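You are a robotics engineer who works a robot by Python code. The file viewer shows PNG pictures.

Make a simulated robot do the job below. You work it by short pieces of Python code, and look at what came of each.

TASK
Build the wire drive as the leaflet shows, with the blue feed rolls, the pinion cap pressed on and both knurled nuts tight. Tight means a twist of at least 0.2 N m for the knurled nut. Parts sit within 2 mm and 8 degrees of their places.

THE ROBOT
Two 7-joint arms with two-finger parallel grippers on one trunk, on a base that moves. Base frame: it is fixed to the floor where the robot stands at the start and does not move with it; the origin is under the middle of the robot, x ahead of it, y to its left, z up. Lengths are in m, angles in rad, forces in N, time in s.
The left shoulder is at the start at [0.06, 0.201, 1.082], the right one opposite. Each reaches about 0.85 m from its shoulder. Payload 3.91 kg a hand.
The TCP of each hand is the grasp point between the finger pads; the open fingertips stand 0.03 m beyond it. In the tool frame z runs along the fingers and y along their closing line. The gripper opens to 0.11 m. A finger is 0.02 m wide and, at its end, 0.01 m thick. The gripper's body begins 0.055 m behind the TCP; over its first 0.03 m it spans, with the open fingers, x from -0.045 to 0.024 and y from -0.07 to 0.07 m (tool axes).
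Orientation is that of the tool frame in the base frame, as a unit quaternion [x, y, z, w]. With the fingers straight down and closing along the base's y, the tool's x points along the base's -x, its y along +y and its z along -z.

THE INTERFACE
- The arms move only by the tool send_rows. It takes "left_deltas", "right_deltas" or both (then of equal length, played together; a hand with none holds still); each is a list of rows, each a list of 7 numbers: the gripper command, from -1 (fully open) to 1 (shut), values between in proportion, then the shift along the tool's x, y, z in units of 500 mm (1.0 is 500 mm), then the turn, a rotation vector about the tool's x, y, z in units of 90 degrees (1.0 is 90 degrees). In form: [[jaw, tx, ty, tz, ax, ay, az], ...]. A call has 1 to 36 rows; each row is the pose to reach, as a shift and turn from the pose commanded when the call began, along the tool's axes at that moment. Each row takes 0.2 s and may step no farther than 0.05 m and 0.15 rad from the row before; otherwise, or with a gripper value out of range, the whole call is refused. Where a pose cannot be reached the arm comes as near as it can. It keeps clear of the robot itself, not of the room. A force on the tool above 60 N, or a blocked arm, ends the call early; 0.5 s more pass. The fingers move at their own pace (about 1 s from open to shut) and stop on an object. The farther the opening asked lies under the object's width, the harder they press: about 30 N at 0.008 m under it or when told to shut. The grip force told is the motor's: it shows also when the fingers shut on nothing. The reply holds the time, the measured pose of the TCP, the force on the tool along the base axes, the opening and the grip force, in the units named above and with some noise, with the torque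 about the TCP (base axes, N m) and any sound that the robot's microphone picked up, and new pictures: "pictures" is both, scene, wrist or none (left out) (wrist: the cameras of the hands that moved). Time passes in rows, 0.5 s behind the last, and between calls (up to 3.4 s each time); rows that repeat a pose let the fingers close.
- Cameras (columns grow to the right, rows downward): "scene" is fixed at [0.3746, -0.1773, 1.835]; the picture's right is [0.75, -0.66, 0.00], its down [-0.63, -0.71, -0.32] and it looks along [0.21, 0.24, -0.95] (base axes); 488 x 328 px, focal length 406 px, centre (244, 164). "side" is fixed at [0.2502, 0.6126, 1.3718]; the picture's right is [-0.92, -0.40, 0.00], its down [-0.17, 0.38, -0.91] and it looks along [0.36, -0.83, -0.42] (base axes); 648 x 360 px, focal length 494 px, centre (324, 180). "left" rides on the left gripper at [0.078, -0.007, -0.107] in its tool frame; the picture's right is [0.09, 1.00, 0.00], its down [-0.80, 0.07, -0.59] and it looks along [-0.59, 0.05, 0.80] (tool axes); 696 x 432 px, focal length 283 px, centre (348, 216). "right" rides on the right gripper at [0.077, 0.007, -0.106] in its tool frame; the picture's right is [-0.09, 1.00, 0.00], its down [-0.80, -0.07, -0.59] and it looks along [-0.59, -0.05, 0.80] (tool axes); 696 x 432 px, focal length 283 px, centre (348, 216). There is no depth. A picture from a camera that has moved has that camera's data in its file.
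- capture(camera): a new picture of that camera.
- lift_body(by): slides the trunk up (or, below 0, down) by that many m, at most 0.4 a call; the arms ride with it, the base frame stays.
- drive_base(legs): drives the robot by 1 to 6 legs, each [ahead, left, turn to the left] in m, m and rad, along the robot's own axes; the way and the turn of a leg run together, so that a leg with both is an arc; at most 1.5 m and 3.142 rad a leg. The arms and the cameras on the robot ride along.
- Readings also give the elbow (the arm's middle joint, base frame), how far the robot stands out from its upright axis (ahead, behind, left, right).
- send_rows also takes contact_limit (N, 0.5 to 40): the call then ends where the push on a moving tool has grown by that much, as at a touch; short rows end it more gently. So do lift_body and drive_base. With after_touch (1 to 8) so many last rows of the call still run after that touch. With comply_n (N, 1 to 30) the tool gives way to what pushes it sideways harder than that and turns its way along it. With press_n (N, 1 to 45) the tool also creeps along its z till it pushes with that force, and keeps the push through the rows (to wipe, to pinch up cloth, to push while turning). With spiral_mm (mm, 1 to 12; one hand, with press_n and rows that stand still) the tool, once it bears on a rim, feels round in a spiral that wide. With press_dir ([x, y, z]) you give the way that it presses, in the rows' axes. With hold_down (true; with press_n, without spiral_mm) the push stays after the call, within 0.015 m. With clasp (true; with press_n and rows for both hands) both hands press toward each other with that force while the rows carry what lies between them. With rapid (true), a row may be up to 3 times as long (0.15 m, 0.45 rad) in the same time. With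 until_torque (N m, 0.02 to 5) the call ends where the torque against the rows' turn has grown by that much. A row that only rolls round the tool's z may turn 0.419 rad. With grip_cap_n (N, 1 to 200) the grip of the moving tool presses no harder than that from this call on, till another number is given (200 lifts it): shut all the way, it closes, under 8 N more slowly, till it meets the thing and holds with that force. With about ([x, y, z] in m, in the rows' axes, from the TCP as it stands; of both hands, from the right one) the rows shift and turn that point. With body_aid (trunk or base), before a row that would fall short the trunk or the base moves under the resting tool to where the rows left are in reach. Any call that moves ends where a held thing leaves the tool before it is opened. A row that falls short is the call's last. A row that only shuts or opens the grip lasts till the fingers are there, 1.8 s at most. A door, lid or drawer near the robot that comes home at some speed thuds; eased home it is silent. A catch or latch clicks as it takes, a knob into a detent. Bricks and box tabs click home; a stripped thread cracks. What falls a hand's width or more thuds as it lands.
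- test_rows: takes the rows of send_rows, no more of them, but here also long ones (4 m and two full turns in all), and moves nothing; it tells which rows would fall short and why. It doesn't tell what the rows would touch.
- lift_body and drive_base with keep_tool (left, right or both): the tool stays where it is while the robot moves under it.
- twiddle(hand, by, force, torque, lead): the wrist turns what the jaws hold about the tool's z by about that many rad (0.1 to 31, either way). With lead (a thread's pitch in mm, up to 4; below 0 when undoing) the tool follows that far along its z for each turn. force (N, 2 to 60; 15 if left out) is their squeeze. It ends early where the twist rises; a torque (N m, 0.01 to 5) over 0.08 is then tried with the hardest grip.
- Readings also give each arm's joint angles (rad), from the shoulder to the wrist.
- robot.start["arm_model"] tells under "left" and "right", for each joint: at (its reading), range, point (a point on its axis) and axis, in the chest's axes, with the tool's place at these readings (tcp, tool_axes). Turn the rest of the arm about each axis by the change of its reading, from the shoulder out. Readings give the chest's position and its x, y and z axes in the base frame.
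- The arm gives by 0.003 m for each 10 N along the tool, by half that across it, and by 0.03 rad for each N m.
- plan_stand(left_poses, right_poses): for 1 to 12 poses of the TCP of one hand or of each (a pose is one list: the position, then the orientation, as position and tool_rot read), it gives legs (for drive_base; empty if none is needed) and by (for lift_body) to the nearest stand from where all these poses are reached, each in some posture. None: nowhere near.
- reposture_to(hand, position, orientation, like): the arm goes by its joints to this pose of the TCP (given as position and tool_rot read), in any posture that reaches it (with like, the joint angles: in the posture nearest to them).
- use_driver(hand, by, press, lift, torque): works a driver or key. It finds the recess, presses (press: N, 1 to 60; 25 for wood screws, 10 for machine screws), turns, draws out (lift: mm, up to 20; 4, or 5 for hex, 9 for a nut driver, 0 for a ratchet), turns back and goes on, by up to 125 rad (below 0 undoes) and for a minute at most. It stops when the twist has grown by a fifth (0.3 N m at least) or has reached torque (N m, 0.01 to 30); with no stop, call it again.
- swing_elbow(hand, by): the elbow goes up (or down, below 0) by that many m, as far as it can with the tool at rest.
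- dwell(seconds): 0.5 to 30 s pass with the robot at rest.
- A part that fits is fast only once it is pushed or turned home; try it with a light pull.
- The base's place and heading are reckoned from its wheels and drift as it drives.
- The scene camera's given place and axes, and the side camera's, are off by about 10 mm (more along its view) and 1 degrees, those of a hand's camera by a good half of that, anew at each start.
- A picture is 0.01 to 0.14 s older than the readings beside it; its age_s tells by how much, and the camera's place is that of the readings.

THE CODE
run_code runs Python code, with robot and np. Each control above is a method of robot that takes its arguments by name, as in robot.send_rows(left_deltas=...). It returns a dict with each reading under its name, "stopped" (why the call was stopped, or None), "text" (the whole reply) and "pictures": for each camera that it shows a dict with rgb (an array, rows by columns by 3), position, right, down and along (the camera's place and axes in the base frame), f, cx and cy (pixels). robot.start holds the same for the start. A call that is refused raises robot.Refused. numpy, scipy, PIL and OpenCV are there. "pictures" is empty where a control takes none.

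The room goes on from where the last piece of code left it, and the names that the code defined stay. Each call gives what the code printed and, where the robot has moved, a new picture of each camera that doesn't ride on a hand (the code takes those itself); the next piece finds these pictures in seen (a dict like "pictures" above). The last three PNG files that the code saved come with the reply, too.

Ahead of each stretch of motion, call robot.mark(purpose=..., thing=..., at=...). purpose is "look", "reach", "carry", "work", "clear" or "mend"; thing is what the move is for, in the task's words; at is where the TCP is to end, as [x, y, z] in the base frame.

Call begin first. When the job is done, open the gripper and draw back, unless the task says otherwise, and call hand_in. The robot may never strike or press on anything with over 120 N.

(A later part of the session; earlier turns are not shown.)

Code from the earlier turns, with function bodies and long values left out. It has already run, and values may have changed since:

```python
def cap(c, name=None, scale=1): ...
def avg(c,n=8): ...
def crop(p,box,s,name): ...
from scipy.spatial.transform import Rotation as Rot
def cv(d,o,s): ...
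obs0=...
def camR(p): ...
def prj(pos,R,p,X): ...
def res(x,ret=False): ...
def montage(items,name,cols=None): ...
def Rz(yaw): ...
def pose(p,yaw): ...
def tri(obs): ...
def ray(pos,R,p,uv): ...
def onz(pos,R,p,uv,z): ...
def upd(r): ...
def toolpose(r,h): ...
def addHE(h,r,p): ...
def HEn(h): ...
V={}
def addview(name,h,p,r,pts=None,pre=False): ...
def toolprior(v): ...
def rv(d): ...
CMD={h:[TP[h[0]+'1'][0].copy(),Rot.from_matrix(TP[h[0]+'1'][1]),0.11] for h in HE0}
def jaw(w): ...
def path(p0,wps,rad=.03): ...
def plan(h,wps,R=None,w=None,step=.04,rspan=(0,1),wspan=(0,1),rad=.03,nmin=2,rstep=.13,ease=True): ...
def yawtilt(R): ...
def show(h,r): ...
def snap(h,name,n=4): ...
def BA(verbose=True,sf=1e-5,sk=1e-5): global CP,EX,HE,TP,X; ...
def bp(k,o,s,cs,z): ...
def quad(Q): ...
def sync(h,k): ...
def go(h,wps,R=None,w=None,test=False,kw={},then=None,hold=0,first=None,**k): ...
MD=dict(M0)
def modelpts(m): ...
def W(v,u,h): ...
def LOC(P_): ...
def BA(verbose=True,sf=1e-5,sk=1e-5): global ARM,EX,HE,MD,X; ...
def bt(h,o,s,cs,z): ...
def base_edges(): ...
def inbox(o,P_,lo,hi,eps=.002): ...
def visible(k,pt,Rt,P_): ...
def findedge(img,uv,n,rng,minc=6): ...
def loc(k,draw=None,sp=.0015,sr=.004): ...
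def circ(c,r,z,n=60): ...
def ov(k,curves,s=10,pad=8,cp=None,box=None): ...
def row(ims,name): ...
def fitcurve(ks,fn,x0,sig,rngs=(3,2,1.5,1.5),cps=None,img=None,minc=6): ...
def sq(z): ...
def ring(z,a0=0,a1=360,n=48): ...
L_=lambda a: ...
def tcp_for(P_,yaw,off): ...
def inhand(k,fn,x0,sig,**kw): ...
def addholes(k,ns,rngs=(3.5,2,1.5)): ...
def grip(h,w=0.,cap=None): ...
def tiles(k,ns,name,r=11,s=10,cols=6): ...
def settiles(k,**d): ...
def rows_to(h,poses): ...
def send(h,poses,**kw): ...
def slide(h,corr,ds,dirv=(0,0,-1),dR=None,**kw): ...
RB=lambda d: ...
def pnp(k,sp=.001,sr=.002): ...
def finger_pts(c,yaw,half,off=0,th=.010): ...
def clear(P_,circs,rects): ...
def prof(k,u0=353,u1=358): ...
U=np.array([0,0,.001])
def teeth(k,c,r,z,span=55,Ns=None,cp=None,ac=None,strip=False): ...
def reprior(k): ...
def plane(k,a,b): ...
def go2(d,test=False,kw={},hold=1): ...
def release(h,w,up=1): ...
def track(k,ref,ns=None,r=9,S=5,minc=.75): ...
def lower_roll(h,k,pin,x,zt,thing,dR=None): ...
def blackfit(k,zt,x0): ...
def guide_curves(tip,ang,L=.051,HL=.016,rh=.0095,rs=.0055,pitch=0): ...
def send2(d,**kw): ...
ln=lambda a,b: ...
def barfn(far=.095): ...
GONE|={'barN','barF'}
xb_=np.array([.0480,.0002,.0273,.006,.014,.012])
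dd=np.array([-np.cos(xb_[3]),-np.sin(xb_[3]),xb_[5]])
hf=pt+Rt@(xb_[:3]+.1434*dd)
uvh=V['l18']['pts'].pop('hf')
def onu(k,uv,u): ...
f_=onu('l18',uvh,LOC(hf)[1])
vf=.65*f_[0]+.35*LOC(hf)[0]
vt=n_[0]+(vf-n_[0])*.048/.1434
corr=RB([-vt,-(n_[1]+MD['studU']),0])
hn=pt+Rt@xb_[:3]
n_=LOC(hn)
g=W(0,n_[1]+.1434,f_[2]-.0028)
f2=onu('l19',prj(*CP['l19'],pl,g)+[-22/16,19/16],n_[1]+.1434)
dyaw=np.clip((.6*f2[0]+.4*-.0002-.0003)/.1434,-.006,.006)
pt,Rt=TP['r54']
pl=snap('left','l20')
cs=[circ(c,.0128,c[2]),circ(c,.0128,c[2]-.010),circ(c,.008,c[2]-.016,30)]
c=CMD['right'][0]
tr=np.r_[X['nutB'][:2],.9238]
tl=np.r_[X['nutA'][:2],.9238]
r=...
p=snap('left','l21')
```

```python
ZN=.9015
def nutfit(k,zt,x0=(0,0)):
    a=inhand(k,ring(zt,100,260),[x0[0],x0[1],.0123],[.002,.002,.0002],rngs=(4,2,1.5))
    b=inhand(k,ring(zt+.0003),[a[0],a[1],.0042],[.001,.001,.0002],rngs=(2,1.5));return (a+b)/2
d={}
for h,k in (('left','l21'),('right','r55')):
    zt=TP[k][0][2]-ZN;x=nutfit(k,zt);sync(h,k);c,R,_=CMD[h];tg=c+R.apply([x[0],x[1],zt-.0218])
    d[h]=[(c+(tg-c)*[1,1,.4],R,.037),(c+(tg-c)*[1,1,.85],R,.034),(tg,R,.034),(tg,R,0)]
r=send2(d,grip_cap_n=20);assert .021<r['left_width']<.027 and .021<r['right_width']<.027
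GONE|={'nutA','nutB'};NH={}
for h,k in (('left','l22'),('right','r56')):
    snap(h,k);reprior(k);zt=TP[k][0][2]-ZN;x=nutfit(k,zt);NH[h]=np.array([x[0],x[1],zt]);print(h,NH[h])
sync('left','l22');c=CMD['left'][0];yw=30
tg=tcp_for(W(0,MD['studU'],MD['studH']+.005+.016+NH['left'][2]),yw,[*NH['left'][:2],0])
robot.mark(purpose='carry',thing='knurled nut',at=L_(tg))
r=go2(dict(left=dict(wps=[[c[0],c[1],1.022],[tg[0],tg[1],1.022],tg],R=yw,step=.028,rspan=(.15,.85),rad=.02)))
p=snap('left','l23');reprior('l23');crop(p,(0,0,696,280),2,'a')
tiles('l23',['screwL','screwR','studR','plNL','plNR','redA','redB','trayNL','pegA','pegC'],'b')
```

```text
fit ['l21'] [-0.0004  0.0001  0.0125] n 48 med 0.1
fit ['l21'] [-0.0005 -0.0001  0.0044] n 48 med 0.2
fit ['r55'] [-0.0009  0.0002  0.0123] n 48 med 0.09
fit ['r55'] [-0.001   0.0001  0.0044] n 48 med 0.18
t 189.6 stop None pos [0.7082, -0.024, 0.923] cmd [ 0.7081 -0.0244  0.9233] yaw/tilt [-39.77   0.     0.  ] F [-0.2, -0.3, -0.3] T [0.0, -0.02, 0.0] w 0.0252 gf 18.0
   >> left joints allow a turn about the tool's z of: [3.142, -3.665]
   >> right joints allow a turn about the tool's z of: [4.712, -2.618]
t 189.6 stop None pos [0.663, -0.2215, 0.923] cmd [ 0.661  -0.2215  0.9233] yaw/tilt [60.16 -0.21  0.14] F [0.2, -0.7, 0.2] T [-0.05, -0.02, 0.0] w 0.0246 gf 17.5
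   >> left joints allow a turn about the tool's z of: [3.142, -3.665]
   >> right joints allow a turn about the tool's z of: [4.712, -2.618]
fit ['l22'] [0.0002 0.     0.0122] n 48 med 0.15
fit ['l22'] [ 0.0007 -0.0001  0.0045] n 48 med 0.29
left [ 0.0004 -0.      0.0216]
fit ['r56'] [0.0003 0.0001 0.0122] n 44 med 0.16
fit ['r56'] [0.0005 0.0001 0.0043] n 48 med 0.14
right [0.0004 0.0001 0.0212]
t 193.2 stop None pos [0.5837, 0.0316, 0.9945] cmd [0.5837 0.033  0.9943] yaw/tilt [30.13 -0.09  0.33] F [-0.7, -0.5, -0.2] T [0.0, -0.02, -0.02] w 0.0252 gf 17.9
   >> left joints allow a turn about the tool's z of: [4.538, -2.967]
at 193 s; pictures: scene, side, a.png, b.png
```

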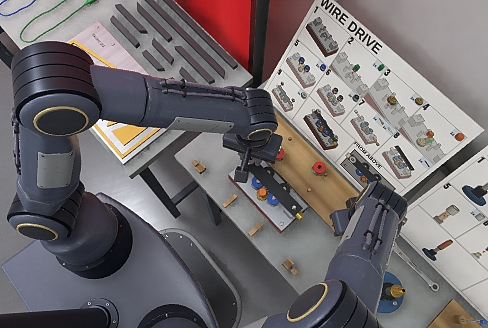

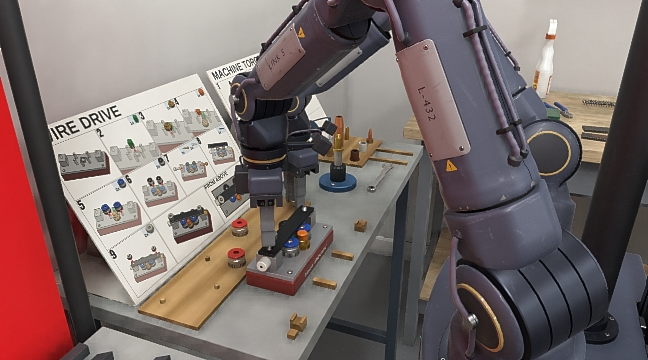

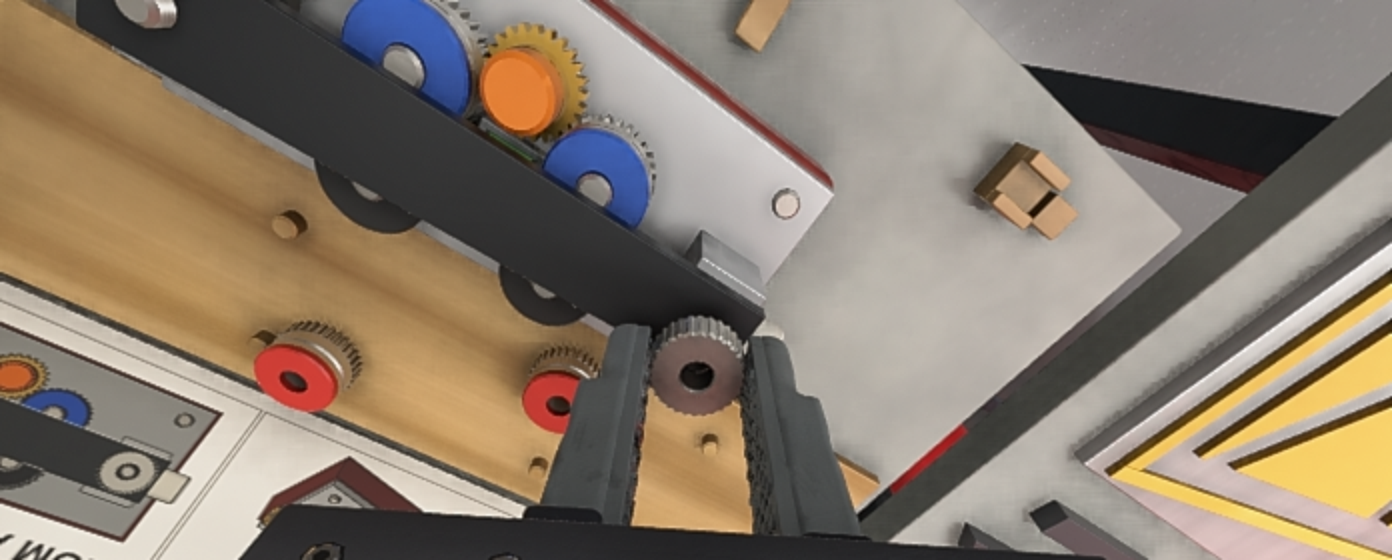

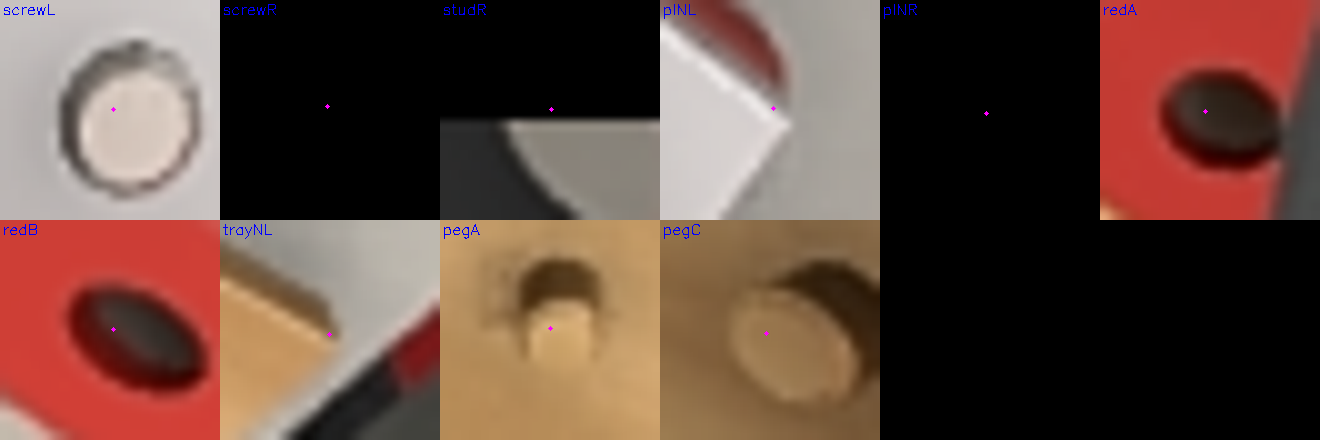

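```python
settiles('l23',screwL=(133,126),plNL=(792,123),redA=(1223,119),redB=(137,338),trayNL=(339,341),pegA=(560,336),pegC=(790,347));pnp('l23',.002)
x=nutfit('l23',NH['left'][2],NH['left'][:2])
def set_nut(h,k,stud):
    pt,Rt=TP[k];b=pt+Rt@(NH[h]+[0,0,.016]);corr=(X[stud]-b)*[1,1,0];hb=(b-X[stud])[2]*1000;print('corr',corr,hb)
    assert np.linalg.norm(corr)<.004
    sync(h,k);robot.mark(purpose='carry',thing='knurled nut',at=L_(pt+corr-[0,0,hb/1000]));z_=Rt[:,2];dR=np.cross(z_,[0,0,-1])*.6
    if np.linalg.norm(corr)>.0011:
        d=hb-2.2;r=slide(h,corr*.85,[d*.35,d*.7,d],dR=dR);dR=None
        snap(h,k+'a',2);track(k+'a',k);pt,Rt=TP[k+'a'];b=pt+Rt@(NH[h]+[0,0,.016]);corr=(X[stud]-b)*[1,1,0];hb=(b-X[stud])[2]*1000;print('corr',corr,hb);sync(h,k+'a')
    hs=[a for a in [4,2.6,1.4,.5,-.3,-1.1,-1.9,-2.7,-3.5,-4.3,-4.3] if a<hb-.4]
    r=slide(h,corr,[hb-a for a in hs],dR=dR,contact_limit=4)
    p=snap(h,k+'b');track(k+'b',k);pt,Rt=TP[k+'b'];print('nut bottom from stud top',pt+Rt@(NH[h]+[0,0,.016])-X[stud]);return r
r=set_nut('left','l23','studL')
montage([(V['l23b']['p'],(290,130,410,230),5),(avg('side',4),(240,215,300,280),9)],'a')
```

```text
pnp l23 max 0.37 dx [-0.0001 -0.0016  0.0002  0.0001 -0.      0.0002] pos [0.5841 0.0309 0.9945] LOC [0.0007 0.0698 0.081 ] [29.98 -0.03  0.31]
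fit ['l23'] [ 0.0006 -0.      0.0123] n 48 med 0.11
fit ['l23'] [ 0.0007 -0.0001  0.0043] n 48 med 0.13
corr [-0.0004  0.0019 -0.    ] 5.24941931096945
t 194.2 stop None pos [0.5836, 0.0346, 0.9911] cmd [0.5838 0.0325 0.9915] yaw/tilt [30.13 -0.09  0.33] F [-1.0, -0.2, -0.2] T [-0.02, -0.03, 0.02] w 0.0252 gf 17.5
   >> left joints allow a turn about the tool's z of: [4.712, -2.967]
7 tracked pnp l23a max 0.22 dx [ 0.0005 -0.0018  0.0002 -0.0002 -0.0006 -0.0007] pos [0.5835 0.0327 0.9914] LOC [0.0001 0.0716 0.0779] [29.97 -0.03  0.35]
corr [ 0.0002  0.     -0.    ] 2.132942368196611
t 196.3 stop stopped in row 8 (left hand): the force on the tool changed by as much as was asked; the commanded pose now lies on the row's line, as far along as the tool got pos [0.5828, 0.0336, 0.9887] cmd [0.5828 0.0336 0.9887] yaw/tilt [30.02  0.22  0.06] F [-0.3, -0.2, -0.5] T [0.03, 0.0, -0.02] w 0.0252 gf 17.1
   >> left joints allow a turn about the tool's z of: [4.538, -2.967]
   >> stopped in row 8 (left hand): the force on the tool changed by as much as was asked; the commanded pose now lies on the row's line, as far along as the tool got
7 tracked pnp l23b max 0.14 dx [ 0.0006 -0.0009 -0.0007  0.0001  0.0002 -0.0001] pos [0.5839 0.0331 0.9878] LOC [0.0006 0.0719 0.0743] [29.94  0.22  0.09]
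nut bottom from stud top [ 0.0004  0.0001 -0.0015]
at 196 s; pictures: scene, side, a.png
```

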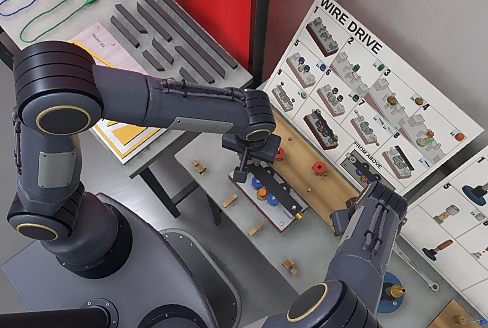

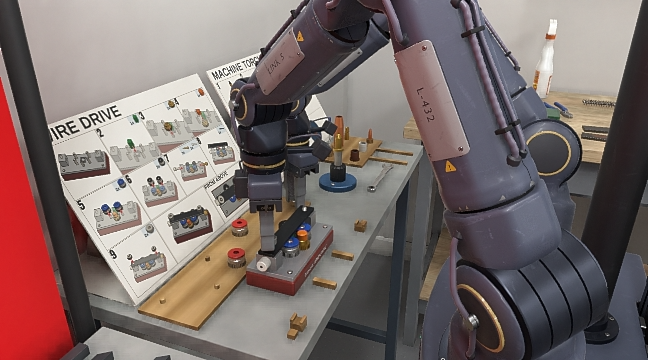

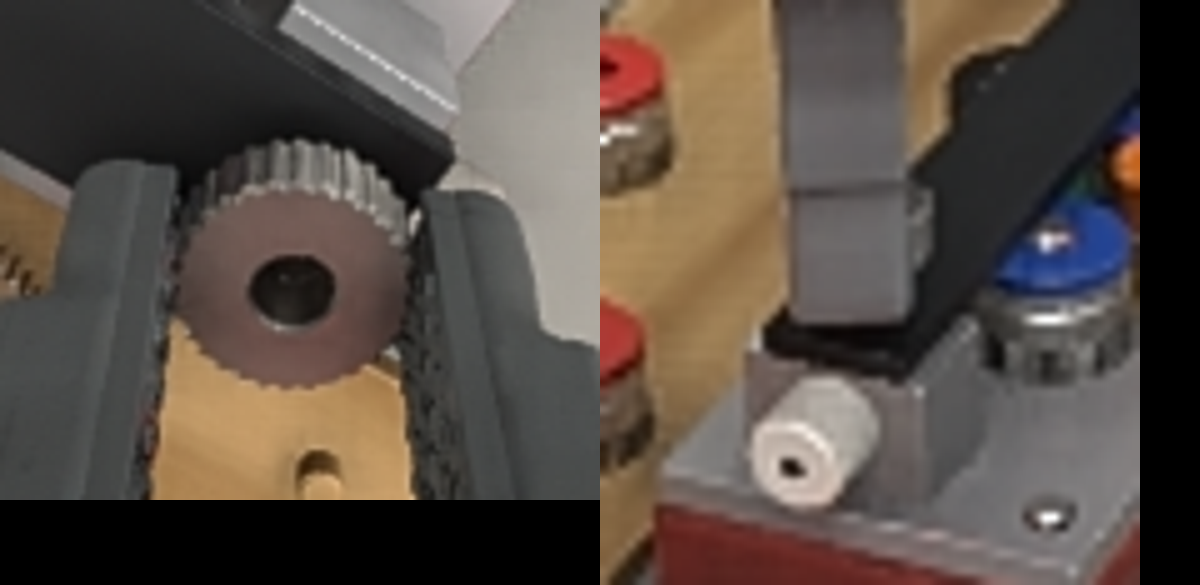

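```python
def roll(h,ang,step=.3,dz=0,**kw):
    n=int(np.ceil(abs(ang)/step));w=CMD[h][2]
    rows=[[jaw(w),0,0,float(dz*i/n/.5),0,0,float(ang*i/n/(np.pi/2))] for i in range(1,n+1)]
    r=upd(robot.send_rows(**{h+'_deltas':rows},**kw));CMD[h]=[np.array(r[h+'_position']),Rot.from_quat(r[h+'_tool_rot']),w];show(h,r);return r
robot.mark(purpose='work',thing='knurled nut',at=L_(CMD['left'][0]-6*U))
r=roll('left',3.2,press_n=3,until_torque=.2)
p=snap('left','l24');reprior('l24');print(LOC(TP['l24'][0]));crop(p,(0,0,696,280),1.5,'a')
```

```text
t 199.0 stop None pos [0.5816, 0.0333, 0.9862] cmd [0.5816 0.0333 0.9862] yaw/tilt [-153.98   -0.09   -0.14] F [-6.1, -1.5, 1.5] T [0.01, 0.19, 0.05] w 0.0252 gf 18.5
   >> left joints allow a turn about the tool's z of: [1.396, -6.109]
[-0.0017  0.0726  0.0734]
at 199 s; pictures: scene, side, a.png
```

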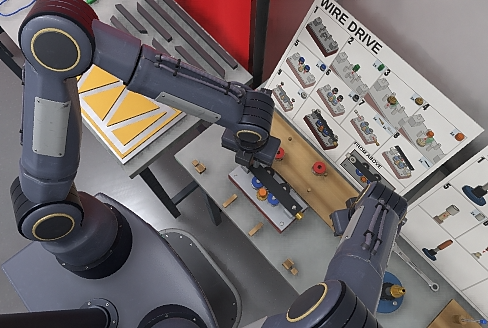

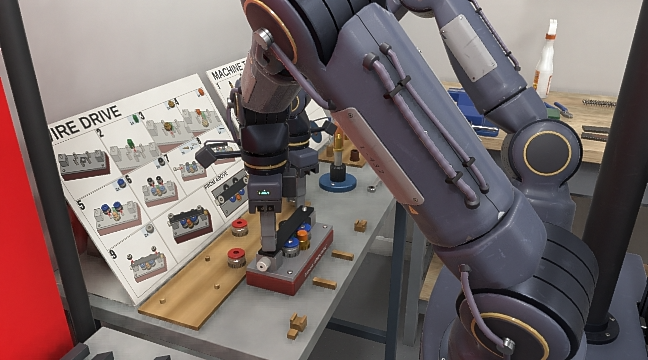

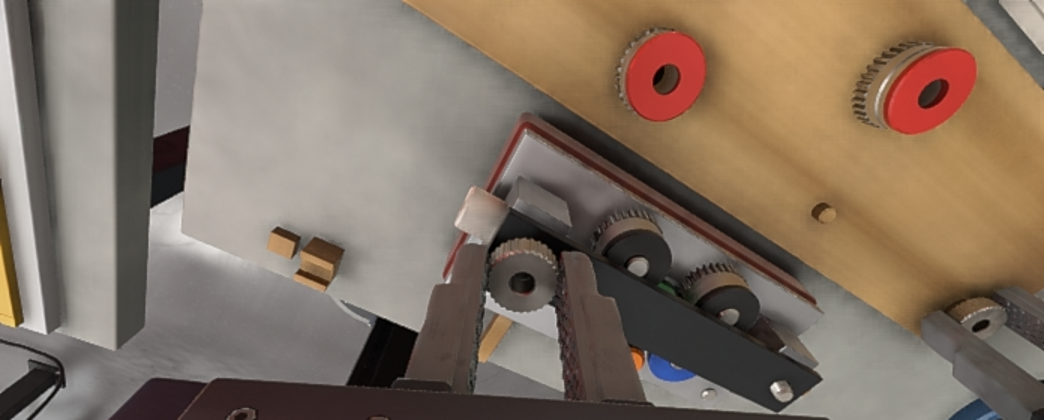

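```python
r=slide('left',[-.0012,-.0002,0],[0,0])
r=upd(robot.twiddle(hand='left',by=14,force=15,torque=.35,lead=1.25));show('left',r)
p=snap('left','l25');reprior('l25');print(LOC(TP['l25'][0]));crop(p,(0,0,696,280),1.5,'a')
montage([(p,(290,130,410,230),5),(avg('side',4),(240,215,300,280),9)],'b')
```

```text
t 199.5 stop None pos [0.5816, 0.0333, 0.9862] cmd [0.5804 0.0331 0.9862] yaw/tilt [-153.98   -0.09   -0.14] F [-4.6, -0.8, 1.8] T [0.03, 0.13, 0.01] w 0.0252 gf 17.5
   >> left joints allow a turn about the tool's z of: [1.396, -6.109]
t 236.4 stop None pos [0.5833, 0.034, 0.9854] cmd [0.5804 0.0331 0.9862] yaw/tilt [-56.46   0.3   -0.42] F [0.0, 0.5, 0.6] T [0.03, 0.03, 0.02] w 0.0398 gf 0.1
   >> left_mean force: [-0.5, -0.47, -0.81]
   >> right_mean force: [0.13, -0.22, -0.54]
   >> fingers rolled: 13.998
   >> strokes: 6
[-0.0004  0.0729  0.0711]
at 236 s; pictures: scene, side, a.png, b.png
```

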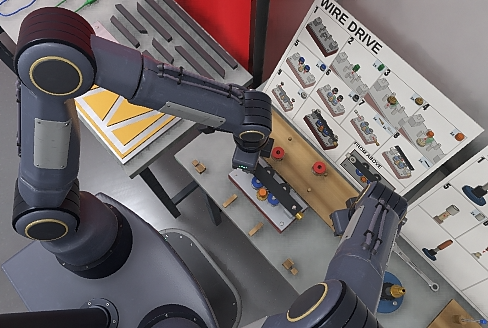

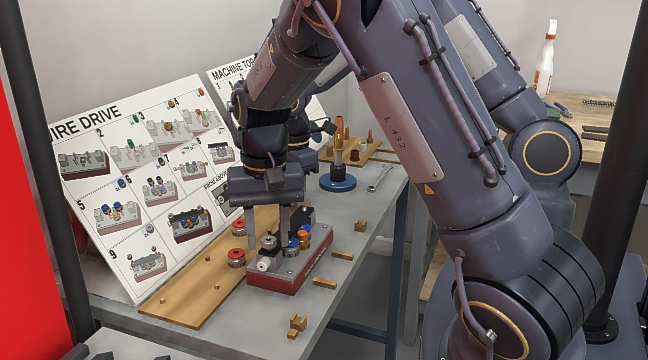

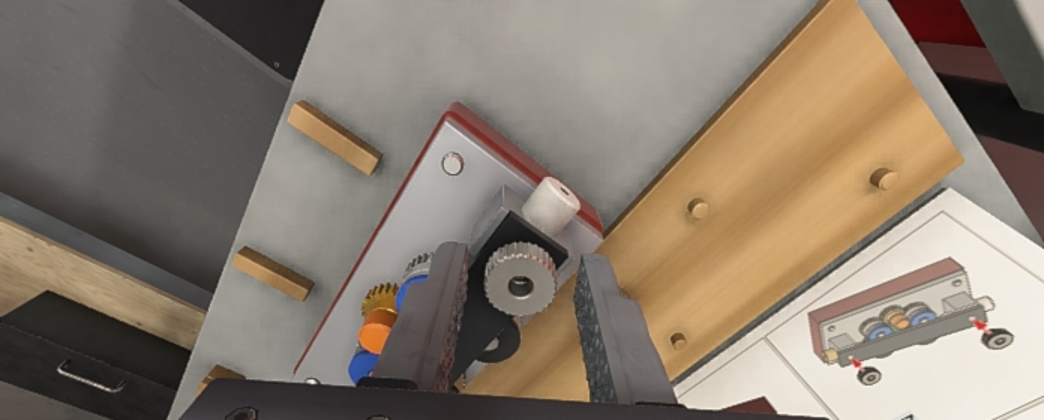

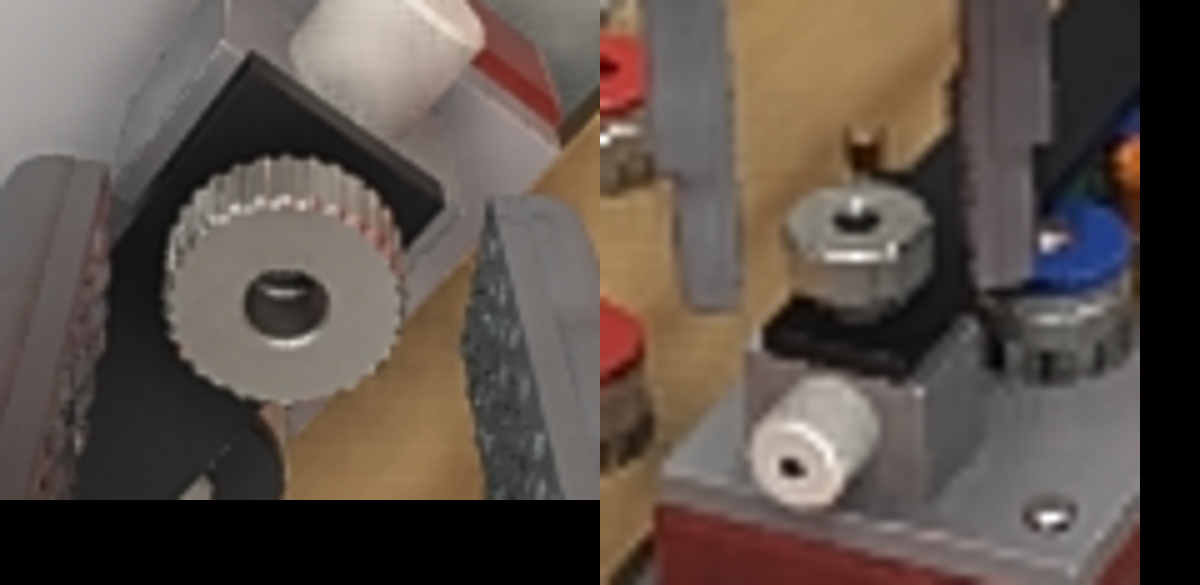

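```python
print(r['text'][-420:])
track('l25','l4',['screwL','plNL','pegA','pegB','bLno'],minc=.65)
def nutz(k,stud,h0):
    c=X[stud];t=np.radians(np.linspace(0,360,48));cp=CP[k];a0=np.arctan2(c[1]-cp[0][1],c[0]-cp[0][0]);t2=a0+np.radians(np.linspace(-70,70,30))
    def fn(x):
        tt=np.r_[t,t2];rr=np.r_[0*t+.0043,0*t2+.0123];zz=np.r_[0*t-.0003,0*t2]
        return np.stack([x[1]+rr*np.cos(tt),x[2]+rr*np.sin(tt),zz+MD['z']+x[0]],1),np.stack([-np.sin(tt),np.cos(tt),0*tt],1)
    return fitcurve([k],fn,[h0,c[0],c[1]],[.005,.0002,.0002],rngs=(3,2,1.5))
x=nutz('l25','studL',.0492)
pt,Rt=TP['l25'];print('nut top in tool',Rt.T@(np.array([x[1],x[2],MD['z']+x[0]])-pt))
```

```text
inger_force: 17.8
right_joint angles: [-0.164, 0.73, -0.18, 1.587, -0.302, 0.867, -0.824]
right_elbow: [0.4278, -0.2753, 1.3295]
trunk travel left (down, up): [-0.526, 0.064]
robot x, y, heading: [0.1497, -0.016, -0.006]
stands out: [0.576, 0.287, 0.293, 0.313]
chest position: [0.1497, -0.0208, 1.0821]
chest axes: [[1.0, -0.004, -0.0022], [0.004, 1.0, 0.0003], [0.0022, -0.0003, 1.0]]
fingers rolled: 13.998
strokes: 6
4 tracked pnp l25 max 0.75 dx [ 0.0001  0.0002  0.      0.      0.0002 -0.0016] pos [0.583  0.0341 0.9846] LOC [-0.0003  0.073   0.0711] [-56.58   0.21  -0.4 ]
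fit ['l25'] [0.0519 0.5823 0.0338] n 78 med 0.15
nut top in tool [ 0.0002 -0.0008  0.0192]
at 236 s; pictures: none, as the robot has not moved
```

```python
def onaxis(k,uv,c):
    o=CP[k][0];d=ray(*CP[k],V[k]['p'],uv);t=((c-o)[:2]@d[:2])/(d[:2]@d[:2]);return LOC(o+t*d)
print(onaxis('l25',prj(*CP['l25'],p,np.array([x[1],x[2],MD['z']+x[0]])),X['studL']),onaxis('side',(268.3,239.1),X['studL']),onaxis('side',obs0['side']['studL'],X['studL']))
```

```text
[-0.0002  0.0715  0.0496] [0.0005 0.072  0.0508] [0.0001 0.0717 0.0369]
at 236 s; pictures: none, as the robot has not moved
```

```python
r=upd(robot.twiddle(hand='left',by=22,force=15,torque=.35,lead=1.25));show('left',r)
p=snap('left','l26');reprior('l26');print(LOC(TP['l26'][0]))
montage([(p,(290,130,410,230),5),(avg('side',4),(240,215,300,280),9)],'b')
```

```text
t 299.2 stop the twist at the wrist rose to the torque asked for pos [0.5825, 0.0322, 0.9834] cmd [0.5804 0.0331 0.9862] yaw/tilt [16.55 -0.39  0.29] F [0.1, -1.0, 0.4] T [-0.04, -0.01, 0.01] w 0.0388 gf 0.1
   >> left_mean force: [0.25, 0.23, -0.63]
   >> right_mean force: [-0.02, 0.07, 0.02]
   >> fingers rolled: 12.706
   >> strokes: 12
[-0.0006  0.0716  0.0704]
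at 299 s; pictures: scene, side, b.png
```

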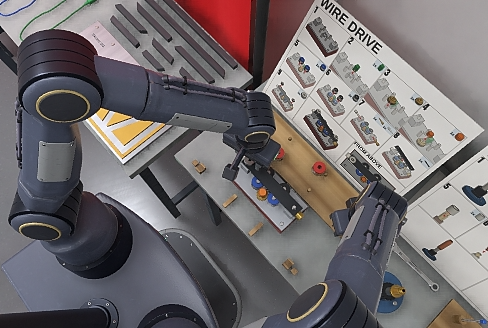

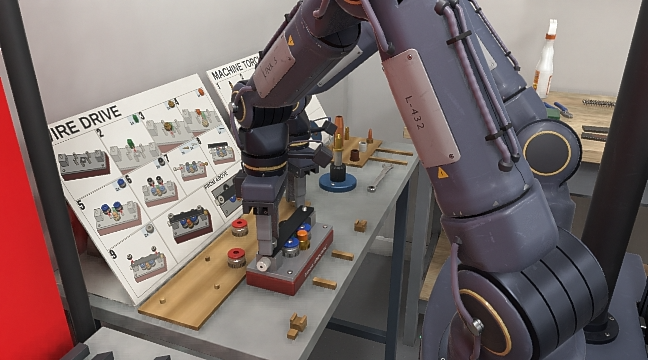

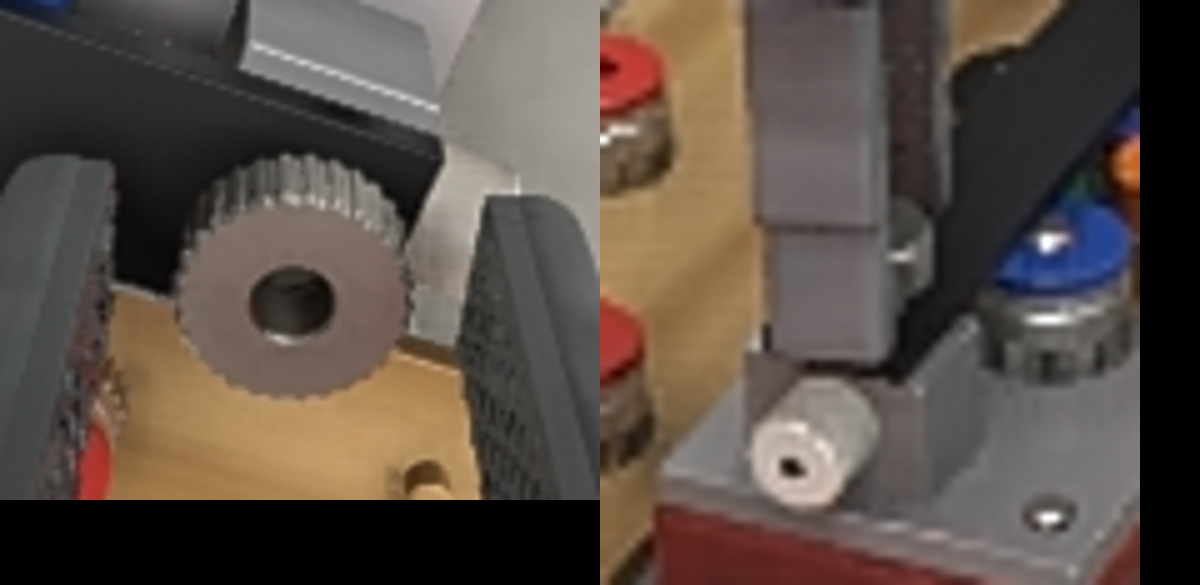

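```python
track('l26','l23',minc=.65)
x=nutz('l26','studL',.047);print(onaxis('l26',prj(*CP['l26'],p,np.array([x[1],x[2],MD['z']+x[0]])),X['studL']))
tiles('l26',['screwL','plNL','pinNL','pinNR','bLni','redB'],'a')
pr=snap('right','r57');crop(pr,(350,130,696,280),3,'b')
```

```text
6 tracked pnp l26 max 0.32 dx [-0.0003 -0.0007 -0.0002 -0.0004  0.0002  0.0002] pos [0.5824 0.0319 0.9837] LOC [-0.001   0.0708  0.0702] [16.45 -0.31  0.26]
fit ['l26'] [0.0481 0.5833 0.0325] n 78 med 0.15
[0.0001 0.0715 0.0479]
at 299 s; pictures: a.png, b.png
```

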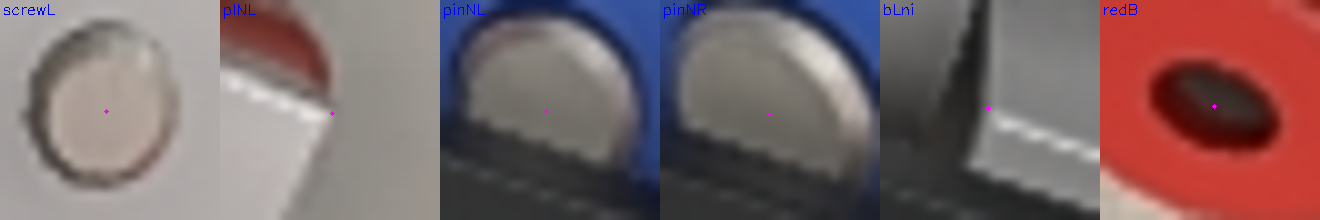

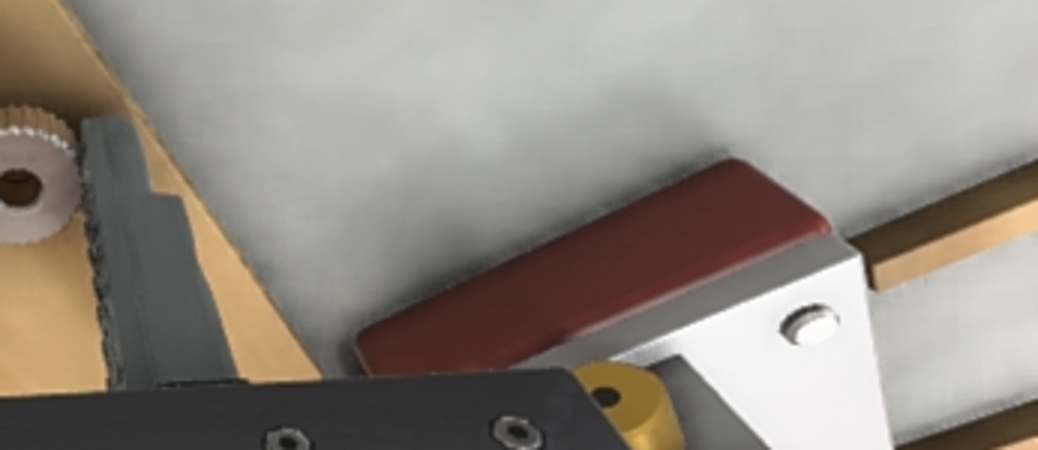

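```python
for k,h0 in (('l23b',.0527),('l25',.0496),('l26',.048)):
    x=nutz(k,'studL',h0);print(k,onaxis(k,prj(*CP[k],V[k]['p'],np.array([x[1],x[2],MD['z']+x[0]])),X['studL']))
for k,z in (('l22',.0216),('l23',.0216),('l23b',.0216),('l24',.0216),('l25',.0216),('l26',.0216)):
    a=inhand(k,ring(z,95,265,80),[0,0,.0123],[.002,.002,.002],rngs=(4,2,1.5));print('   r',round(a[2]*1000,3))
c=X['studL'];mk=lambda h:[circ(c,.0125,MD['z']+h),circ(c,.0043,MD['z']+h,20),circ(c,.0125,MD['z']+h-.01,40)]
ln=lambda a,b:np.linspace(a,b,30)
bar=[ln(W(-.0138,.05,.0304),W(-.0138,.085,.0304)),ln(W(.0138,.085,.0304),W(-.0138,.085,.0304))]
row([ov('l26',mk(.046)+bar,9,4),ov('l26',mk(.048),9,4)],'a')
```

```text
fit ['l23b'] [0.0529 0.5834 0.0327] n 78 med 0.15
l23b [0.     0.0716 0.0529]
fit ['l25'] [0.0519 0.5823 0.0338] n 78 med 0.15
l25 [-0.0002  0.0715  0.0496]
fit ['l26'] [0.0481 0.5833 0.0325] n 78 med 0.15
l26 [0.0001 0.0715 0.0479]
fit ['l22'] [ 0.0001 -0.      0.0121] n 80 med 0.14
   r 12.096
fit ['l23'] [ 0.0004 -0.      0.0122] n 80 med 0.14
   r 12.184
fit ['l23b'] [ 0.0005 -0.0001  0.0121] n 80 med 0.16
   r 12.124
fit ['l24'] [ 0.0003 -0.0002  0.0124] n 80 med 0.18
   r 12.397
fit ['l25'] [-0.0012 -0.0008  0.0126] n 80 med 0.19
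   r 12.569
fit ['l26'] [-0.0009  0.0003  0.0122] n 80 med 0.19
   r 12.179
at 299 s; pictures: a.png
```

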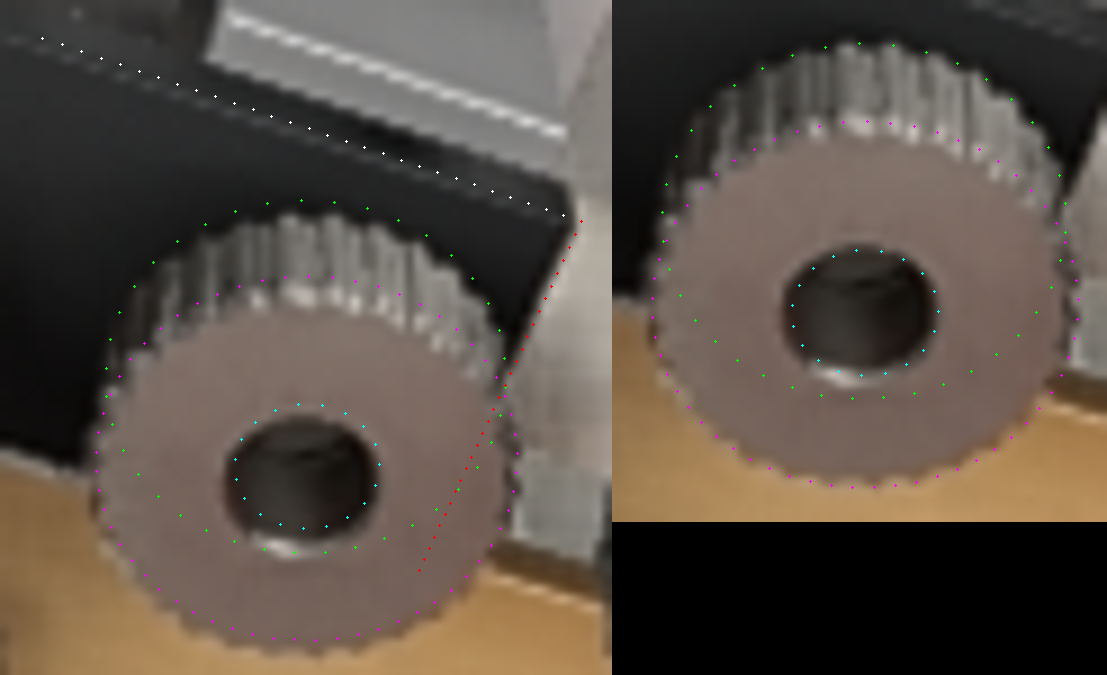

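```python
CMD['left'][2]=.039;sync('left','l26');sync('right','r56');cl=CMD['left'][0];c=CMD['right'][0];yw=75
tg=tcp_for(W(0,-MD['studU'],MD['studH']+.005+.016+NH['right'][2]),yw,[*NH['right'][:2],0])
robot.mark(purpose='carry',thing='knurled nut',at=L_(tg))
r=go2(dict(left=dict(wps=[[cl[0],cl[1],1.02],[.55,.125,1.04]],R=-70,w=.07,step=.028,rspan=(.12,1),wspan=(.2,1),rad=.02,rstep=.14),
 right=dict(wps=[[c[0],c[1],1.022],[tg[0],tg[1],1.022],tg],R=yw,step=.028,rspan=(.15,.85),rad=.02,wait=5)))
p=snap('right','r58');pl=snap('left','l27');reprior('l27');V['side2']['p']=avg('side',8)
tiles('r58',['screwR','plNR','plFR','pegC','redB','pinNR'],'b')
c=X['studL'];cs=[circ(c,.0125,MD['z']+.048,24),circ(c,.009,MD['z']+.031,24)]
c2=X['nutB'];cs2=[circ(c2,.0125,c2[2],24),circ(c2,.009,c2[2]-.017,24)]
c3=X['nutA'];cs3=[circ(c3,.0125,c3[2],24),circ(c3,.009,c3[2]-.017,24)]
row([ov('l27',cs,12,10),ov('side2',cs,20,8)],'a')
row([ov('l21',cs2,9,6),ov('r7',cs3,9,6),ov('side',cs2,16,6)],'c')
```

```text
t 303.8 stop None pos [0.5497, 0.127, 1.0398] cmd [0.55  0.125 1.04 ] yaw/tilt [-69.89  -0.07  -0.09] F [0.0, 0.0, -0.3] T [0.0, 0.0, 0.01] w 0.0707 gf 0.1
   >> left joints allow a turn about the tool's z of: [2.443, -5.061]
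   >> right joints allow a turn about the tool's z of: [4.887, -2.618]
t 303.8 stop None pos [0.5871, -0.1092, 0.9939] cmd [ 0.588  -0.1102  0.994 ] yaw/tilt [74.89  0.16 -0.02] F [-0.2, -0.7, -1.2] T [0.04, 0.0, -0.02] w 0.0246 gf 17.9
   >> left joints allow a turn about the tool's z of: [2.443, -5.061]
   >> right joints allow a turn about the tool's z of: [4.887, -2.618]
at 304 s; pictures: scene, side, b.png, a.png, c.png
```

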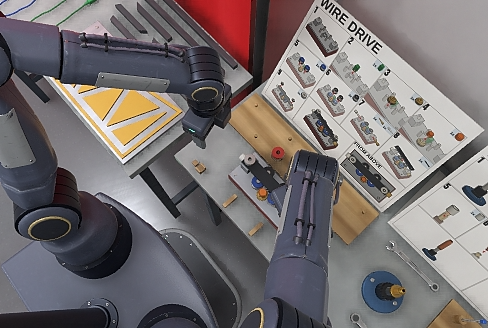

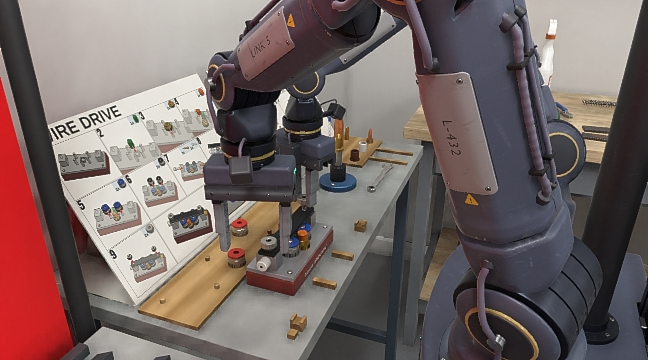

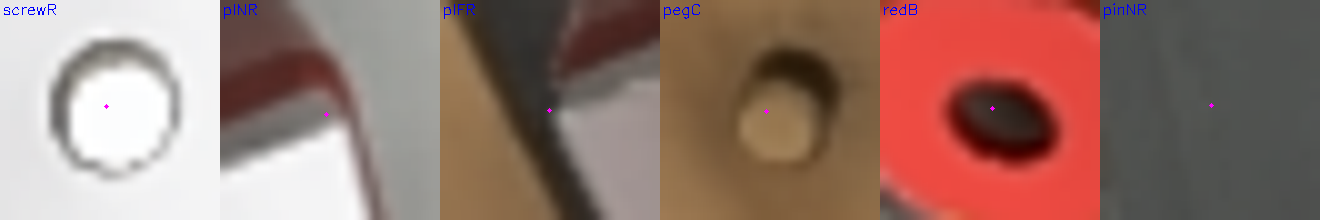

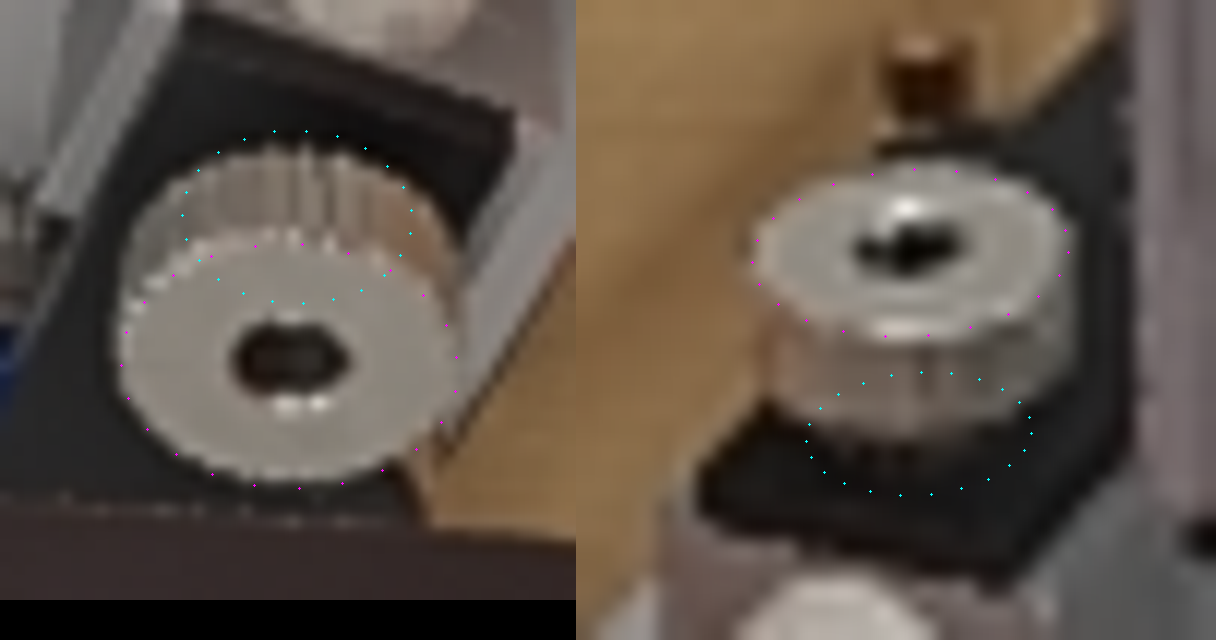

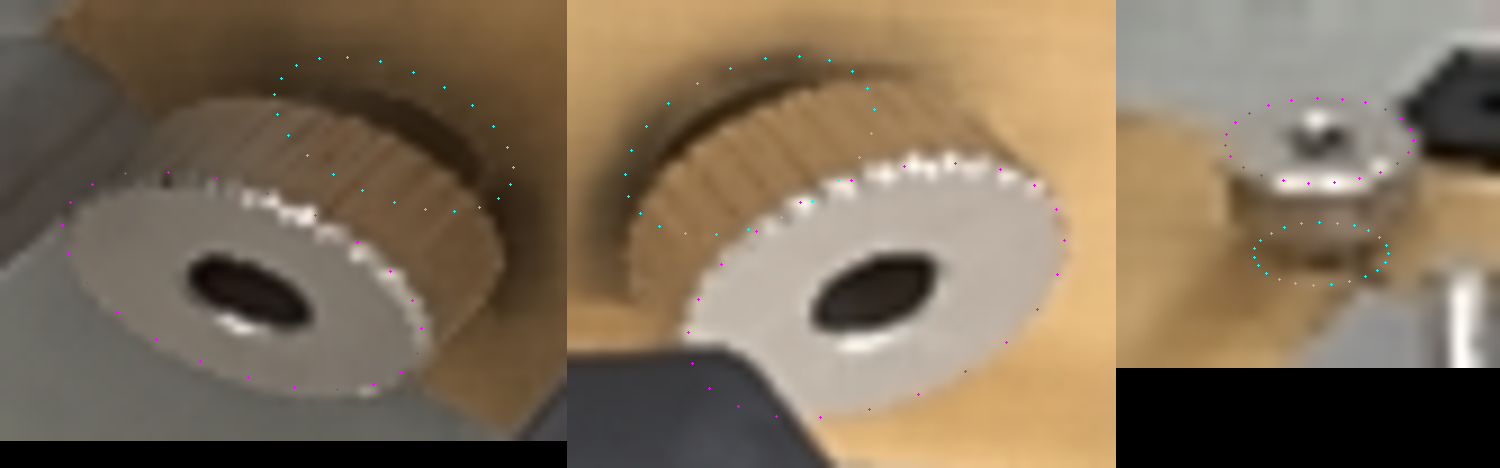

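```python
settiles('r58',screwR=(119,116),plNR=(340,118),plFR=(556,112),pegC=(777,126),redB=(1002,121));pnp('r58',.002)
x=nutfit('r58',NH['right'][2],NH['right'][:2])
r=set_nut('right','r58','studR')
tiles('l27',['screwL','plNL','plFL','bLno','bLfo','trayNL','trayFL','pegA','pegB','redA'],'a',r=14,s=8,cols=5)
```

```text
pnp r58 max 0.78 dx [ 0.0007 -0.0004 -0.0011 -0.0008  0.0002 -0.0022] pos [ 0.588  -0.1089  0.9927] LOC [ 0.0003 -0.0701  0.0792] [74.71  0.1  -0.09]
fit ['r58'] [-0.0001 -0.      0.012 ] n 47 med 0.1
fit ['r58'] [ 0.0003 -0.      0.0043] n 48 med 0.13
corr [-0.0001 -0.0012 -0.    ] 3.77696129055638
t 304.5 stop None pos [0.5881, -0.11, 0.9935] cmd [ 0.588  -0.1099  0.9912] yaw/tilt [74.89  0.16 -0.02] F [0.3, 0.1, -0.6] T [-0.04, 0.01, -0.01] w 0.0246 gf 17.5
   >> right joints allow a turn about the tool's z of: [4.887, -2.618]
5 tracked pnp r58a max 0.19 dx [-0.0003 -0.0003 -0.0008 -0.0002  0.0007 -0.0017] pos [ 0.5885 -0.1097  0.9919] LOC [ 0.0007 -0.0709  0.0784] [74.75  0.1  -0.05]
corr [-0.0005 -0.0004 -0.    ] 2.9627334700979002
t 306.6 stop stopped in row 8 (right hand): the force on the tool changed by as much as was asked; the commanded pose now lies on the row's line, as far along as the tool got pos [0.5874, -0.1103, 0.9886] cmd [ 0.5874 -0.1103  0.9886] yaw/tilt [74.89  0.    0.  ] F [-1.4, 2.5, -1.4] T [0.04, 0.02, 0.04] w 0.0246 gf 18.3
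   >> right joints allow a turn about the tool's z of: [4.887, -2.618]
   >> stopped in row 8 (right hand): the force on the tool changed by as much as was asked; the commanded pose now lies on the row's line, as far along as the tool got
5 tracked pnp r58b max 0.16 dx [ 0.0006 -0.0007 -0.0009 -0.0003  0.0001 -0.0002] pos [ 0.5878 -0.1104  0.9877] LOC [ 0.     -0.0716  0.0742] [74.77  0.01 -0.05]
nut bottom from stud top [-0.0002 -0.0003 -0.0012]
at 307 s; pictures: scene, side, a.png
```

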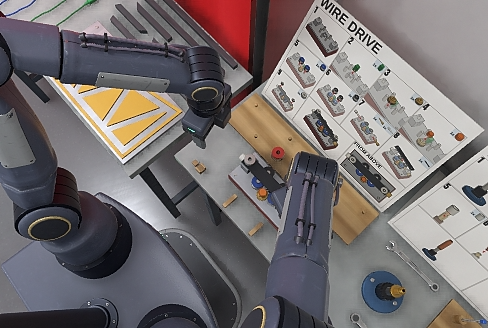

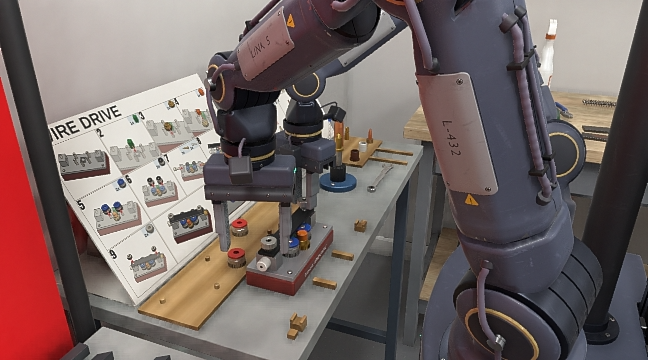

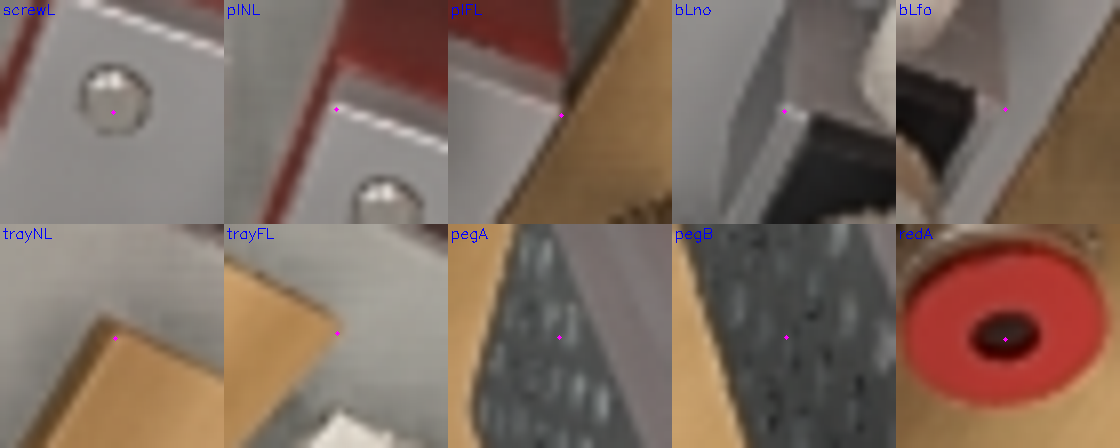

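```python
settiles('l27',screwL=(115,108),plNL=(335,102),plFL=(561,108),bLno=(786,104),bLfo=(1008,104),trayNL=(116,329),trayFL=(343,322),redA=(1006,336));pnp('l27')
x=nutz('l27','studL',.047);print('left nut',onaxis('l27',prj(*CP['l27'],pl,np.array([x[1],x[2],MD['z']+x[0]])),X['studL']))
def regrip_back(h,ang,shift=(0,0,0),w=.034):
    n=int(np.ceil(abs(ang)/.4));s=CMD[h][1].inv().apply(shift)/.5
    rows=[[jaw(w),*map(float,s),0,0,0],[jaw(w),*map(float,s),0,0,0]]+[[jaw(w),*map(float,s),0,0,float(-ang*i/n/(np.pi/2))] for i in range(1,n+1)]
    rows[0][1:4]=[0,0,0]
    r=upd(robot.send_rows(**{h+'_deltas':rows}));CMD[h]=[np.array(r[h+'_position']),Rot.from_quat(r[h+'_tool_rot']),w];show(h,r);return r
def nutstate(k,ref,stud,h0):
    h=V[ref]['h'];p=snap(h,k);track(k,ref,minc=.7);x=nutz(k,stud,h0);a=onaxis(k,prj(*CP[k],p,np.array([x[1],x[2],MD['z']+x[0]])),X[stud])
    pt,Rt=TP[k];off=W(*a)-(pt+Rt@[0,0,.0215]);print('NUT TOP',a,'offset',off);return a[2],off
robot.mark(purpose='work',thing='knurled nut',at=L_(CMD['right'][0]-6*U))
r=roll('right',4.4,press_n=3,until_torque=.2)
assert not r['stopped']
r=regrip_back('right',4.4,shift=[0,0,.001])
hN,off=nutstate('r59','r58','studR',.052)
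crop(V['r59']['p'],(290,130,420,240),5,'a')
```

```text
pnp l27 max 0.24 dx [ 0.0004 -0.0008 -0.     -0.0002 -0.0003 -0.0014] pos [0.5506 0.1258 1.0393] LOC [-0.0298  0.1657  0.1258] [-70.03  -0.02  -0.1 ]
fit ['l27'] [0.0484 0.5833 0.0327] n 78 med 0.15
left nut [-0.0001  0.0716  0.0484]
t 310.1 stop None pos [0.5862, -0.1113, 0.9868] cmd [ 0.5862 -0.1113  0.9868] yaw/tilt [-177.25    0.11    0.  ] F [-1.4, -1.5, 1.4] T [0.1, 0.1, 0.03] w 0.0246 gf 18.0
   >> right joints allow a turn about the tool's z of: [0.524, -6.283]
t 313.4 stop None pos [0.5865, -0.111, 0.9864] cmd [ 0.5865 -0.111   0.9864] yaw/tilt [75.3  0.   0. ] F [0.5, 1.2, 0.2] T [-0.05, 0.0, -0.02] w 0.0337 gf 0.2
   >> right joints allow a turn about the tool's z of: [4.887, -2.618]
5 tracked pnp r59 max 0.2 dx [ 0.0004 -0.0002 -0.0007 -0.0004  0.0009 -0.0017] pos [ 0.5874 -0.1105  0.9862] LOC [-0.0004 -0.0717  0.0727] [75.28 -0.07  0.02]
fit ['r59'] [ 0.0526  0.5877 -0.1105] n 78 med 0.11
NUT TOP [-0.0001 -0.0717  0.0525] offset [0.0003 0.     0.0013]
at 313 s; pictures: scene, side, a.png
```

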